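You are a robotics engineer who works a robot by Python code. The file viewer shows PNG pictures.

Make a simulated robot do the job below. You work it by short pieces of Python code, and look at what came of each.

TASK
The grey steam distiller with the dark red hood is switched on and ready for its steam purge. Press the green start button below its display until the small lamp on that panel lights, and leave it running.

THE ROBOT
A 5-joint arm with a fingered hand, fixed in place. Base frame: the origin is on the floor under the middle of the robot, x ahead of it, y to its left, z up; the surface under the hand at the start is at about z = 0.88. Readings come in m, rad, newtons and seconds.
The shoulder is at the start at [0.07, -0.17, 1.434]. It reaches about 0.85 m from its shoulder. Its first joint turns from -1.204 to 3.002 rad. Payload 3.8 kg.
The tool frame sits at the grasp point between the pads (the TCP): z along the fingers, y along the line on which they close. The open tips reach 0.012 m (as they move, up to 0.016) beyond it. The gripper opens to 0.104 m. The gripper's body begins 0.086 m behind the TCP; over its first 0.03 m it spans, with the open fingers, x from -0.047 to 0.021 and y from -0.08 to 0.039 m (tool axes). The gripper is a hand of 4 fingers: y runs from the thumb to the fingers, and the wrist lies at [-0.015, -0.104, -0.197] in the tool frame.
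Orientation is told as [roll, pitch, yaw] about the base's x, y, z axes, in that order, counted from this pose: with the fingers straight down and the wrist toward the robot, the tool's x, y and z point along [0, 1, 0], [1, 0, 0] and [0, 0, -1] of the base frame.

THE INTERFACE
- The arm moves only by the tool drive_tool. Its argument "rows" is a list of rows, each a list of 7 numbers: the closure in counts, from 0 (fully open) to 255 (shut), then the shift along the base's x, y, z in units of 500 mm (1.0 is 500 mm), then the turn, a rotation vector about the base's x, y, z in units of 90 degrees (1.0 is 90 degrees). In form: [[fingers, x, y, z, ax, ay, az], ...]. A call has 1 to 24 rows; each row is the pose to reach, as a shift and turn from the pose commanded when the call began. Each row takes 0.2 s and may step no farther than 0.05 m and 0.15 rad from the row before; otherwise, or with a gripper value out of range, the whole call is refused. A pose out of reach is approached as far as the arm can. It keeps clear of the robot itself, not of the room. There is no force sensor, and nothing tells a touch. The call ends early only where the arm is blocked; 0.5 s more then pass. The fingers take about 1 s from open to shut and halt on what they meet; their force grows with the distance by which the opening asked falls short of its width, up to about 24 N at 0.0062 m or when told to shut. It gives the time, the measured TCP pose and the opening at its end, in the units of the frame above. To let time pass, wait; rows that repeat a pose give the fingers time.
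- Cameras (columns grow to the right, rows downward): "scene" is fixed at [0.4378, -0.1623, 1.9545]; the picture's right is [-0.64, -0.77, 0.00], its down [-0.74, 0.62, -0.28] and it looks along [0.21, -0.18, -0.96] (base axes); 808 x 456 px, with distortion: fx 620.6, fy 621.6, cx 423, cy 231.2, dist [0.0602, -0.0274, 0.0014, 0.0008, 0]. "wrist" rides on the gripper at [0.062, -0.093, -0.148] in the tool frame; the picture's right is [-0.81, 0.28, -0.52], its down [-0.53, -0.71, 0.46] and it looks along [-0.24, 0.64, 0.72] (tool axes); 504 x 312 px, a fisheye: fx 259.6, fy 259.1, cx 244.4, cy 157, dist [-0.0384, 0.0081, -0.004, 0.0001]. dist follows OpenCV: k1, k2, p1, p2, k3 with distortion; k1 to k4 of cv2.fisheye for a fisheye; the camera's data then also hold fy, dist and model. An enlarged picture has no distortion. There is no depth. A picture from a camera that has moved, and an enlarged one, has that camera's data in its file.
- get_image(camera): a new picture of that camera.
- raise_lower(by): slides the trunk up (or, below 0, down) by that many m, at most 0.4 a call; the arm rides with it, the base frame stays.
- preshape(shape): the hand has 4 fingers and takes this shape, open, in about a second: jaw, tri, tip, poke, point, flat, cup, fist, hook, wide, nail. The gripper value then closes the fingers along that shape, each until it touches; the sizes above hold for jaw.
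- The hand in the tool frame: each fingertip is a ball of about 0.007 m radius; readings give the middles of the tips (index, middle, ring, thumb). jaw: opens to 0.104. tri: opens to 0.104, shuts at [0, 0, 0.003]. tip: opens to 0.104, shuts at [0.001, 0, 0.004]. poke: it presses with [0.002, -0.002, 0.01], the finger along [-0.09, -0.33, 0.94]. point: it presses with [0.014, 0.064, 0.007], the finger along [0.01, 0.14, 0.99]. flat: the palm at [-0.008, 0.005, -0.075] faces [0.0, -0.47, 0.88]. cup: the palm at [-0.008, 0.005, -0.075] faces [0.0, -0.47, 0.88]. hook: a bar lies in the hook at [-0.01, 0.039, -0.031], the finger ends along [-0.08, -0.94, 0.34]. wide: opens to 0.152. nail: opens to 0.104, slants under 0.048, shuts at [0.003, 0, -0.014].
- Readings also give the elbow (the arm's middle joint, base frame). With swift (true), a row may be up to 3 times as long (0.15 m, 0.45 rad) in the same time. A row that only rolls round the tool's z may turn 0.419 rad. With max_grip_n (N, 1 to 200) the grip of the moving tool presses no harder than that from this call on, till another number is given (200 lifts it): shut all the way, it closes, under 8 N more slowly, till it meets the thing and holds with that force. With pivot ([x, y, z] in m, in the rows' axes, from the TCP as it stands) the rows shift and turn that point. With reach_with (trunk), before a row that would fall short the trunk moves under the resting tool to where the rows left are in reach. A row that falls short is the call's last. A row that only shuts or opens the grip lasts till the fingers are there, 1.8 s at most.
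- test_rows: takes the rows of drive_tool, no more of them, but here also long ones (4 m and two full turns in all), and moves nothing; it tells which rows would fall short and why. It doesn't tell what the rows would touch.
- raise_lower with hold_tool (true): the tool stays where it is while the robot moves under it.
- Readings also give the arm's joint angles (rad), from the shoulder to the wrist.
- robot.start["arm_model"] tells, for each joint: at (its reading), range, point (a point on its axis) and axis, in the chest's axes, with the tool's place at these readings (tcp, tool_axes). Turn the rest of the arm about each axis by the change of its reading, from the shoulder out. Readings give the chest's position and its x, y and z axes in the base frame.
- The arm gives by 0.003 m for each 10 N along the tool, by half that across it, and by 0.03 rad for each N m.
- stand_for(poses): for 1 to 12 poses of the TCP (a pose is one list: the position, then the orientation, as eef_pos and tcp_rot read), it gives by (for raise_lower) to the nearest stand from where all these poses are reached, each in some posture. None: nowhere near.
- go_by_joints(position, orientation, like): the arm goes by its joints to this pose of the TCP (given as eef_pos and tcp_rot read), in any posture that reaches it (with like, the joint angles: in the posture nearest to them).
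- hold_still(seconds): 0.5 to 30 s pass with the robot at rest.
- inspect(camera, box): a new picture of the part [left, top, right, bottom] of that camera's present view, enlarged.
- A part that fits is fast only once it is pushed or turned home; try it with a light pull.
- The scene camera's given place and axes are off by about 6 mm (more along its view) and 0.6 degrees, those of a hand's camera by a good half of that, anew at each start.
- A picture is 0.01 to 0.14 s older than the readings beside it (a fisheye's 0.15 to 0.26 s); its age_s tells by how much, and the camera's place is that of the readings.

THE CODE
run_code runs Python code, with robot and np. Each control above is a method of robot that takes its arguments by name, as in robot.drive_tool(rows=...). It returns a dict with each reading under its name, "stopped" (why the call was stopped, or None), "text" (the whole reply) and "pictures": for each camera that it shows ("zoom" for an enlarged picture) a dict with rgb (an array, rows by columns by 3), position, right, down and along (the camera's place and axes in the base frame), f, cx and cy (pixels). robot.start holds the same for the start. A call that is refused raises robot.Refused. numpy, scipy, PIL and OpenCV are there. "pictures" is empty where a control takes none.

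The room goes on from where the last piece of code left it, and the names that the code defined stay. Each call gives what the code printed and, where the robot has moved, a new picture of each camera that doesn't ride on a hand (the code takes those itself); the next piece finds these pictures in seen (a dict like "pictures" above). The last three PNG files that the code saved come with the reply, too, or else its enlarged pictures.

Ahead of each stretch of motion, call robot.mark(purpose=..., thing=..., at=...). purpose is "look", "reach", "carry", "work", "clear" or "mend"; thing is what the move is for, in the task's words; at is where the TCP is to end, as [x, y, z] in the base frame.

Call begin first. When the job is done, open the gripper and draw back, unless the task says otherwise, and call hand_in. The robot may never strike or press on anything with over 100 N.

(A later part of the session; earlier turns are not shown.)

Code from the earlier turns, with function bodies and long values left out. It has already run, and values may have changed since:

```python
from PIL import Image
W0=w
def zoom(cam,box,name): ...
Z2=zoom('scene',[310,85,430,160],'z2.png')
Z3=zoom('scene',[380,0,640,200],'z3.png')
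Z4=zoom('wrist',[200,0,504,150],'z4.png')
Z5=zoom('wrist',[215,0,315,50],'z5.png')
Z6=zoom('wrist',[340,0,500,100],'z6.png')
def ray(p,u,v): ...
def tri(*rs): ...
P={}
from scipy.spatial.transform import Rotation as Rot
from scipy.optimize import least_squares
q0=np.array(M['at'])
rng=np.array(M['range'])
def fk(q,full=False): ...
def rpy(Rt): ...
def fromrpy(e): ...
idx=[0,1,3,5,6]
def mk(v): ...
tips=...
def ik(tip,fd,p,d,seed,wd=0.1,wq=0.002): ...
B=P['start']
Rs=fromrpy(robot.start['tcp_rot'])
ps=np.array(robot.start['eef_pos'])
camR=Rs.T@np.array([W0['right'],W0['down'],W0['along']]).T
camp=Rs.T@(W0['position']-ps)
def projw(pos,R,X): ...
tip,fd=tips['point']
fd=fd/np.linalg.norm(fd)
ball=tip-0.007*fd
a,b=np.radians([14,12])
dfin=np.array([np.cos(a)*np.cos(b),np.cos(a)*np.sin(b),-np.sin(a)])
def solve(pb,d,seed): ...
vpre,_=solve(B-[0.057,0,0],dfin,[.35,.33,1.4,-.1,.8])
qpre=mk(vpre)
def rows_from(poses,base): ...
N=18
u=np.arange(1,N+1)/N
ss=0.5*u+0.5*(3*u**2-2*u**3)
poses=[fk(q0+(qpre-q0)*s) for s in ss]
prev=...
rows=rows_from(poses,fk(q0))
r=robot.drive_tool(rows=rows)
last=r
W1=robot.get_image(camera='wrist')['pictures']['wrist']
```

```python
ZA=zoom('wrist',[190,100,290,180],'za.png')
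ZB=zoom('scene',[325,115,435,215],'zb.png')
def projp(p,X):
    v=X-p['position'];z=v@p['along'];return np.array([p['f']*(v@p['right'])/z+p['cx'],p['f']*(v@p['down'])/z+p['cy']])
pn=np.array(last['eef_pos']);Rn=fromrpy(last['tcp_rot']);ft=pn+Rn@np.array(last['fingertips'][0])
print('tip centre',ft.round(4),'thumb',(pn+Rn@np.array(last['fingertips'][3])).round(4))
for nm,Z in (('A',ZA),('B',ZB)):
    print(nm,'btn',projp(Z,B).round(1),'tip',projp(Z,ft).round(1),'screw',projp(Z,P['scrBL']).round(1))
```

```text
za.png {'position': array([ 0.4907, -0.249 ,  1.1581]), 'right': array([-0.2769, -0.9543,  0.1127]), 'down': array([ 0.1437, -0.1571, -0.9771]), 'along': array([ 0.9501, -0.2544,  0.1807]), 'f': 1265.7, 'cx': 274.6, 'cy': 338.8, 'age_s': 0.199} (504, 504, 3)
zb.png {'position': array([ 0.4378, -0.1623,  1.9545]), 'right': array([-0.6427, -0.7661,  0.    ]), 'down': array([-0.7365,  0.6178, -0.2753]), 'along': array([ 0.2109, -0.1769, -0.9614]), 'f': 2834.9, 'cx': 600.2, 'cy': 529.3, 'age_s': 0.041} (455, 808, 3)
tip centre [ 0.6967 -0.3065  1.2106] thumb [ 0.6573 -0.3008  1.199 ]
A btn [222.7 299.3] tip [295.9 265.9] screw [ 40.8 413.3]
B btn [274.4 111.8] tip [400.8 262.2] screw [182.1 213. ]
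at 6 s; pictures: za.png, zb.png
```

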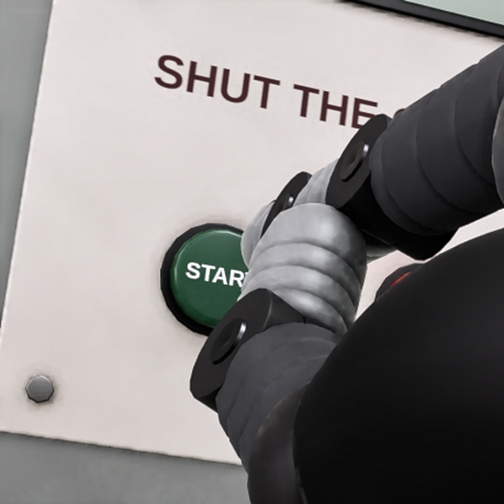

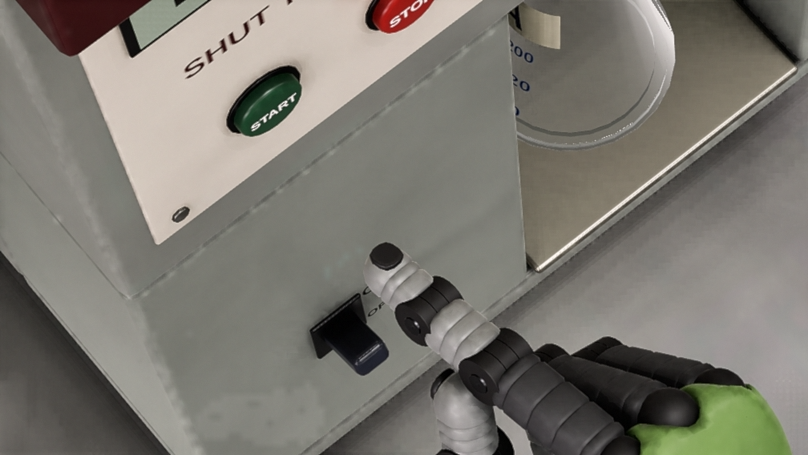

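```python
ZC=zoom('wrist',[200,20,390,130],'zc.png')
ZD=zoom('wrist',[225,110,275,160],'zd.png')
ZE=zoom('scene',[355,160,405,195],'ze.png')
print('tip in D',projp(ZD,ft),'r',0.007*ZD['f']/((ft-ZD['position'])@ZD['along']))
print('tip in E',projp(ZE,ft),'r',0.007*ZE['f']/((ft-ZE['position'])@ZE['along']))
```

```text
zc.png {'position': array([ 0.4907, -0.249 ,  1.1581]), 'right': array([-0.2769, -0.9543,  0.1127]), 'down': array([ 0.1437, -0.1571, -0.9771]), 'along': array([ 0.9501, -0.2544,  0.1807]), 'f': 544.9, 'cx': 105.3, 'cy': 468.3, 'age_s': 0.199} (504, 504, 3)
zd.png {'position': array([ 0.4907, -0.249 ,  1.1581]), 'right': array([-0.2769, -0.9543,  0.1127]), 'down': array([ 0.1437, -0.1571, -0.9771]), 'along': array([ 0.9501, -0.2544,  0.1807]), 'f': 1880.2, 'cx': 210.7, 'cy': 414.7, 'age_s': 0.199} (504, 504, 3)
ze.png {'position': array([ 0.4378, -0.1623,  1.9545]), 'right': array([-0.6427, -0.7661,  0.    ]), 'down': array([-0.7365,  0.6178, -0.2753]), 'along': array([ 0.2109, -0.1769, -0.9614]), 'f': 8094.8, 'cx': 964.9, 'cy': 926.7, 'age_s': 0.041} (455, 808, 3)
tip in D [242.41345987 306.33996484] r 59.87964505814338
tip in E [395.47266097 164.12844898] r 71.2491076707765
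at 6 s; pictures: zc.png, zd.png, ze.png
```

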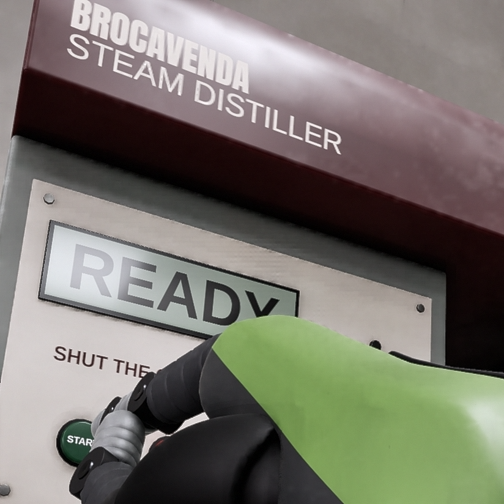

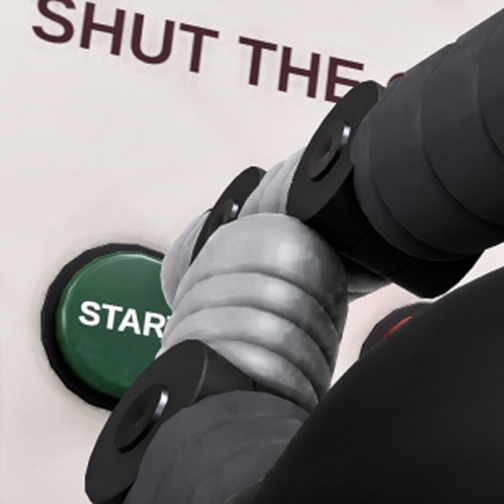

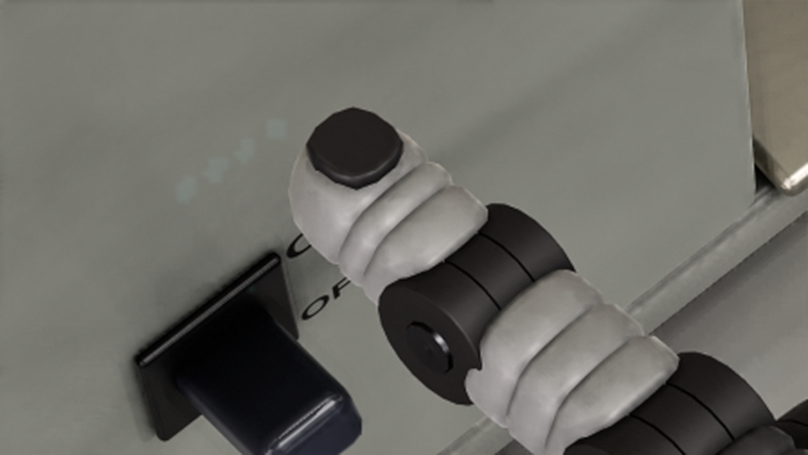

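```python
obs={'start':[('s',Z2,290,333),('w',Z5,132,59),('w',ZA,223,275)],
'stop':[('s',Z2,474,194),('w',Z5,320,227)],
'dBL':[('s',Z2,101,257),('w',Z4,56,171),('w',ZC,38,299)],
'dBR':[('s',Z3,203,117),('w',Z6,112,384)],
'dTL':[('w',Z4,97,67),('w',ZC,50,220)],
'dTR':[('w',Z6,182,320),('w',ZC,299,290)],
'scrBL':[('s',ZB,181,214),('w',Z4,3,300),('w',ZA,39,388)],
'scrTL':[('w',Z6,19,29),('w',ZC,49,199)],
'scrTR':[('w',Z6,279,399),('w',ZC,420,308)],
'lamp':[('w',Z6,190,409),('w',ZC,375,346)],
'S':[('s',Z2,186,267),('w',Z4,53,231),('w',ZA,169,72)],
'Rleg':[('s',Z3,251,47),('w',Z6,407,130),('w',ZC,341,154)]}
known=[('s',ZE,358,190,ft),('w',ZD,222,270,ft)]
names=list(obs)
def cam(kind,Z,x):
    C=np.array([Z['right'],Z['down'],Z['along']]).T;e=x[:6] if kind=='s' else x[6:12]
    return Z['position']+C@e[:3],C@Rot.from_rotvec(e[3:]).as_matrix()
def res1(kind,Z,u,v,X,x):
    o,C=cam(kind,Z,x);c=C.T@(X-o);c/=np.linalg.norm(c)
    m=np.array([(u-Z['cx'])/Z['f'],(v-Z['cy'])/Z['f'],1]);m/=np.linalg.norm(m)
    return c-m
def F(x):
    r=[x[:3]/[.005,.005,.009],x[3:6]/.009,x[6:9]/.003,x[9:12]/.006]
    for i,n in enumerate(names):
        for k,Z,u,v in obs[n]: r.append(res1(k,Z,u,v,x[12+3*i:15+3*i],x)/(0.001 if k=='s' else 0.003))
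    for k,Z,u,v,X in known: r.append(res1(k,Z,u,v,X,x)/(0.0012 if k=='s' else 0.006))
    return np.concatenate(r)
x0=np.r_[np.zeros(12),np.concatenate([tri(*[ray(Z,u,v) for k,Z,u,v in obs[n]])[0] for n in names])]
s=least_squares(F,x0);xs=s.x;print(s.cost,xs[:12].round(4),np.abs(s.fun).max())
cov=np.linalg.inv(s.jac.T@s.jac)
Q={n:xs[12+3*i:15+3*i] for i,n in enumerate(names)}
for i,n in enumerate(names): print(n,Q[n].round(4),np.sqrt(np.diag(cov)[12+3*i:15+3*i]).round(4))
```

```text
5.38546981983289 [ 0.0024  0.0004 -0.0073  0.002   0.002   0.0021  0.0027  0.0033 -0.0041
 -0.0018  0.0045 -0.0036] 1.3542838752067337
start [ 0.7526 -0.3103  1.2168] [0.0014 0.001  0.0012]
stop [ 0.7527 -0.361   1.2166] [0.0017 0.0011 0.0016]
dBL [ 0.7577 -0.2775  1.2896] [0.0014 0.001  0.0013]
dBR [ 0.7573 -0.434   1.2899] [0.002  0.0015 0.0012]
dTL [ 0.7564 -0.2775  1.3354] [0.0025 0.0012 0.0016]
dTR [ 0.7561 -0.4347  1.3354] [0.0032 0.002  0.0013]
scrBL [ 0.7578 -0.2752  1.1866] [0.0014 0.001  0.0013]
scrTL [ 0.7572 -0.2751  1.3482] [0.0026 0.0012 0.0017]
scrTR [ 0.7575 -0.5281  1.3485] [0.004  0.0038 0.0015]
lamp [ 0.7571 -0.4924  1.3129] [0.0034 0.0028 0.0012]
S [ 0.758  -0.2936  1.2623] [0.0014 0.001  0.0012]
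Rleg [ 0.7179 -0.4296  1.3998] [0.0016 0.0015 0.0013]
at 6 s; pictures: none, as the robot has not moved
```

```python
B2=Q['start'].copy()
ball=np.array(last['fingertips'][0])
cmd=poses[-1]
off=ft-(cmd[0]+cmd[1]@ball);print('offset',off.round(4))
dcur=cmd[1]@fd
v=vpre.copy();pp=[]
gaps=[0.039,0.027,0.016,0.008,0.002,-0.002,-0.005]
ws=[0.35,0.75,1,1,1,1,1]
for g,wt in zip(gaps,ws):
    t=np.array([B2[0]-0.007-g,*(ft[1:]+(B2[1:]-ft[1:])*wt)])
    v,c=solve(t-off,dcur,v);pp.append(fk(mk(v)))
vpress=v
rows2=rows_from(pp,cmd)
tr=robot.test_rows(rows=rows2)['text'];print(tr)
if 'every row is in reach' in tr:
    robot.mark(purpose='work',thing='green start button',at=[float(x) for x in pp[-1][0]])
    r=robot.drive_tool(rows=rows2);print(r['text']);last=r;cmd=pp[-1]
    pn=np.array(last['eef_pos']);Rn=fromrpy(last['tcp_rot']);print('tip',(pn+Rn@np.array(last['fingertips'][0])).round(4),'wanted tcp',cmd[0].round(4))
    W2=robot.get_image(camera='wrist')['pictures']['wrist']
    Image.fromarray(W2['rgb']).resize((1008,624),Image.LANCZOS).save('w2.png')
    ZF=zoom('scene',[310,60,430,170],'zf.png')
```

```text
offset [-0.0009 -0.0004 -0.    ]
every row is in reach
fingertips at the last pose, as now bent (base frame): [[0.751, -0.309, 1.216], [0.668, -0.315, 1.175], [0.664, -0.327, 1.166], [0.712, -0.301, 1.207]]
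t: 7.6
eef_pos: [0.7223, -0.2948, 1.1655]
tcp_rot: [0.971, -0.888, -0.8]
finger_gap: 0.0001
shape: point
fingertips: [[0.0126, 0.0586, 0.0032], [-0.0106, -0.007, -0.0572], [-0.0249, -0.0101, -0.0619], [0.017, 0.0309, -0.027]]
joint angles: [0.382, 0.321, 0.0, 1.278, 0.0, 0.084, 0.859]
elbow: [0.2174, -0.2773, 1.1457]
joints allow a turn about the tool's z of: [0.0, 0.0]
trunk travel left (down, up): [-0.886, 0.054]
chest position: [-0.0013, -0.0011, 1.4345]
chest axes: [[1.0, -0.0001, 0.0004], [0.0001, 1.0, 0.0003], [-0.0004, -0.0003, 1.0]]
tip [ 0.7504 -0.3097  1.2164] wanted tcp [ 0.7234 -0.2945  1.1649]
zf.png {'position': array([ 0.4378, -0.1623,  1.9545]), 'right': array([-0.6427, -0.7661,  0.    ]), 'down': array([-0.7365,  0.6178, -0.2753]), 'along': array([ 0.2109, -0.1769, -0.9614]), 'f': 2584.0, 'cx': 624.2, 'cy': 709.4, 'age_s': 0.039} (455, 808, 3)
at 8 s; pictures: scene, w2.png, zf.png
```

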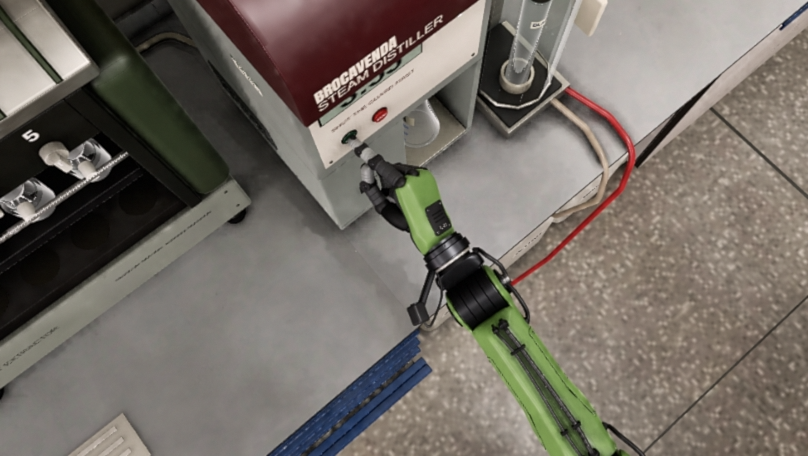

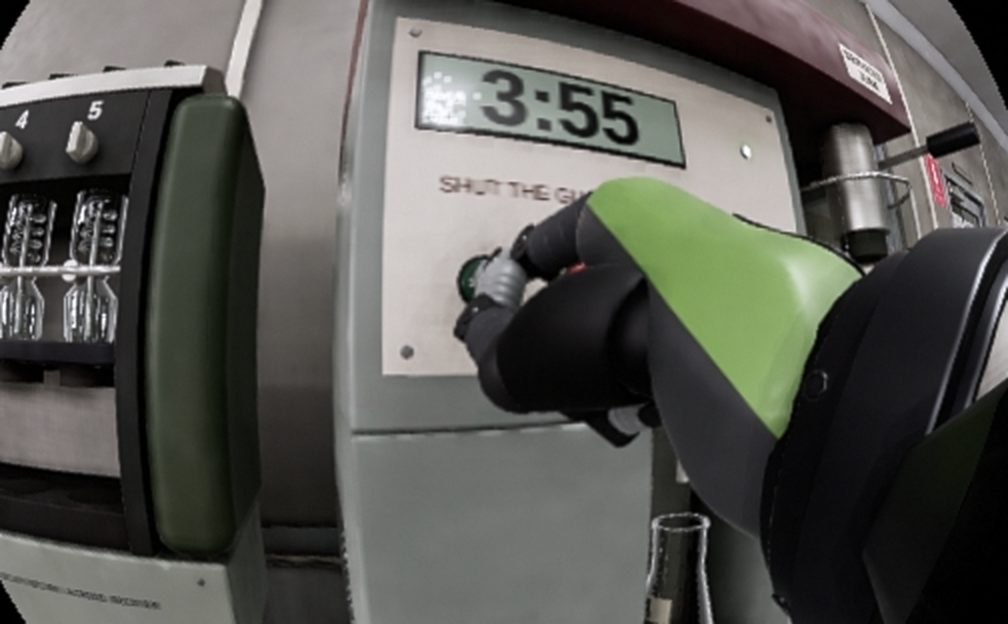

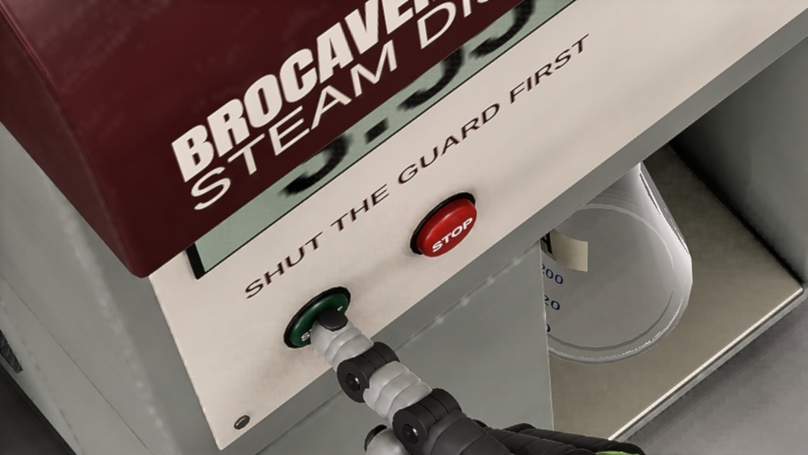

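```python
pb0=cmd[0]+cmd[1]@ball
v=vpress.copy();pp=[]
a,b=np.radians([26,12]);dend=np.array([np.cos(a)*np.cos(b),np.cos(a)*np.sin(b),-np.sin(a)])
for g in [0.008,0.025,0.05,0.078,0.103,0.12]:
    w=max(0,(g-0.008)/0.112);d=dcur*(1-w)+dend*w;d/=np.linalg.norm(d)
    v,c=solve(pb0-[g,0,0],d,v);pp.append(fk(mk(v)))
    print(g,v.round(2),round(c,6),(2*projw(*pp[-1],Q['lamp'])).round(),fk(mk(v),True)[2][3].round(2))
rows3=rows_from(pp,cmd)
tr=robot.test_rows(rows=rows3)['text'];print(tr)
if 'every row is in reach' in tr:
    robot.mark(purpose='clear',thing='green start button',at=[float(x) for x in pp[-1][0]])
    r=robot.drive_tool(rows=rows3);cmd=pp[-1];print(r['stopped'])
    r=robot.preshape(shape='jaw');print(r['text']);last=r
    W3=robot.get_image(camera='wrist')['pictures']['wrist']
    Image.fromarray(W3['rgb']).resize((1008,624),Image.LANCZOS).save('w3.png')
    ZG=zoom('wrist',[200,20,400,160],'zg.png')
    ZH=zoom('scene',[290,0,520,230],'zh.png')
```

```text
0.008 [0.36 0.33 1.31 0.08 0.86] 0.0 [750. 159.] [ 0.21 -0.28  1.14]
0.025 [0.29 0.36 1.42 0.01 0.87] 0.0 [739. 170.] [ 0.19 -0.29  1.14]
0.05 [ 0.21  0.41  1.55 -0.08  0.89] 0.0 [725. 185.] [ 0.16 -0.31  1.14]
0.078 [ 0.12  0.48  1.69 -0.16  0.91] 0.0 [712. 200.] [ 0.13 -0.33  1.14]
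0.103 [ 0.03  0.56  1.79 -0.21  0.93] 0.0 [706. 217.] [ 0.11 -0.35  1.15]
0.12 [-0.03  0.64  1.85 -0.21  0.94] 0.0 [706. 233.] [ 0.09 -0.37  1.16]
every row is in reach
fingertips at the last pose, as now bent (base frame): [[0.631, -0.309, 1.215], [0.544, -0.33, 1.192], [0.54, -0.344, 1.187], [0.59, -0.306, 1.212]]
None
t: 10.2
eef_pos: [0.5957, -0.3101, 1.1682]
tcp_rot: [0.497, -0.888, -0.354]
finger_gap: 0.0924
shape: jaw
fingertips: [[0.0065, 0.0578, 0.004], [-0.0114, 0.05, 0.0043], [-0.0276, 0.0474, 0.002], [0.0016, -0.0559, 0.0026]]
joint angles: [-0.024, 0.634, 0.0, 1.847, 0.0, -0.215, 0.939]
elbow: [0.0918, -0.3696, 1.1602]
trunk travel left (down, up): [-0.886, 0.054]
chest position: [-0.0008, -0.001, 1.4345]
chest axes: [[1.0, 0.0, 0.0], [0.0, 1.0, 0.0003], [0.0, -0.0003, 1.0]]
zg.png {'position': array([ 0.4177, -0.2607,  1.1977]), 'right': array([-0.2218, -0.9404,  0.2575]), 'down': array([-0.0337, -0.2565, -0.9659]), 'along': array([ 0.9745, -0.2229,  0.0252]), 'f': 506.7, 'cx': 97.9, 'cy': 427.3, 'age_s': 0.193} (504, 504, 3)
zh.png {'position': array([ 0.4378, -0.1623,  1.9545]), 'right': array([-0.6427, -0.7661,  0.    ]), 'down': array([-0.7365,  0.6178, -0.2753]), 'along': array([ 0.2109, -0.1769, -0.9614]), 'f': 1237.7, 'cx': 439.7, 'cy': 457.5, 'age_s': 0.045} (455, 808, 3)
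at 11 s; pictures: scene, w3.png, zg.png, zh.png
```

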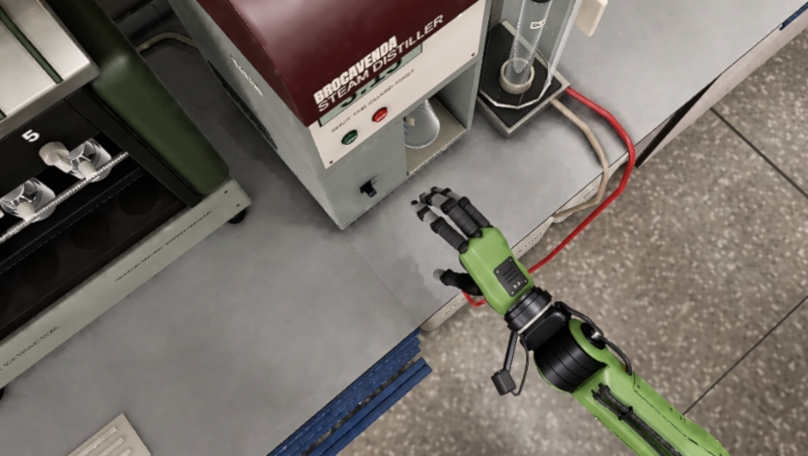

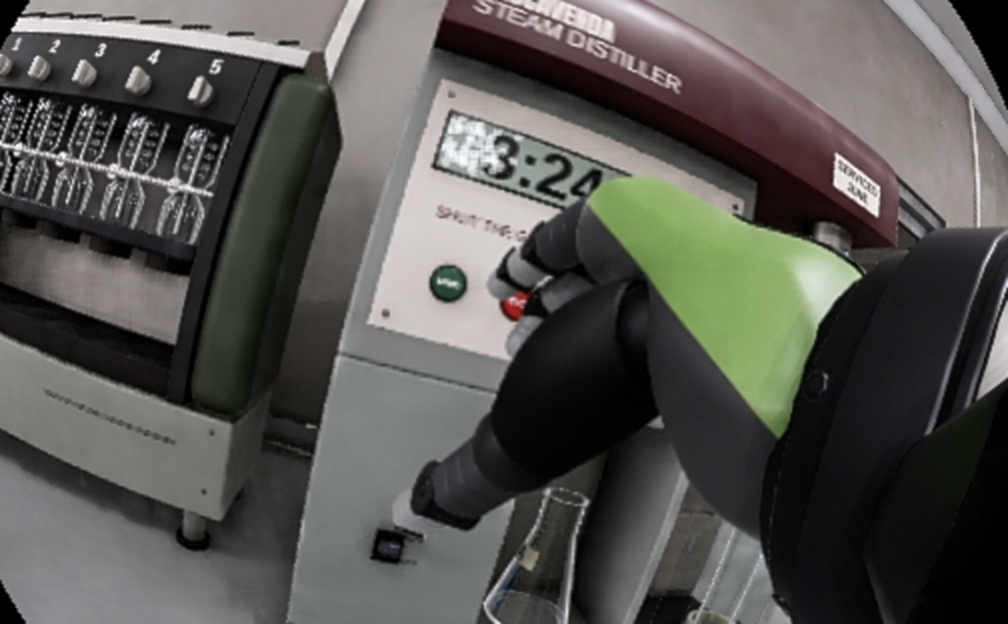

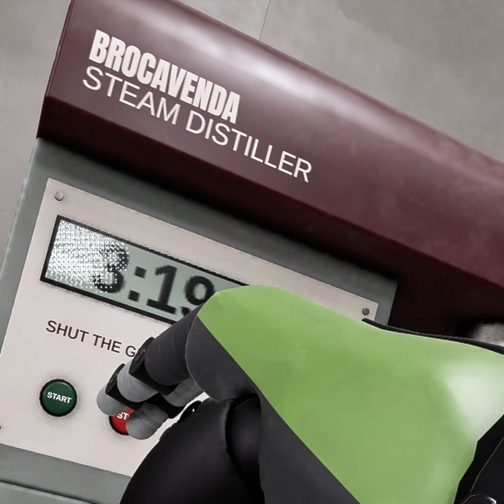

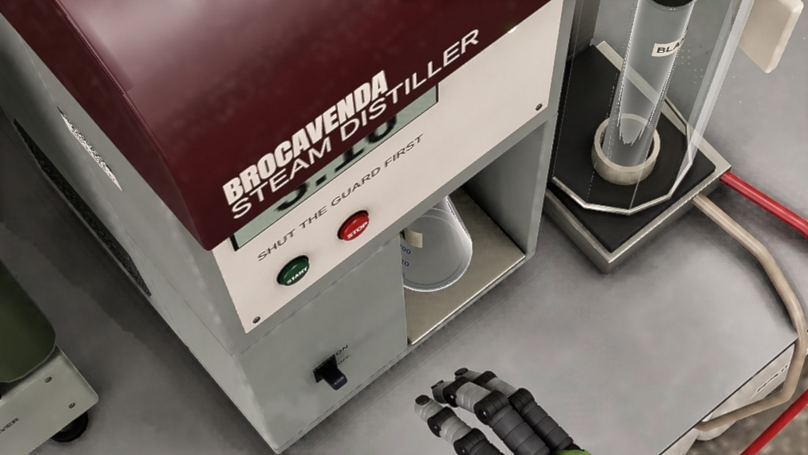

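Request:
hand_in()

```text
Handed in.
```

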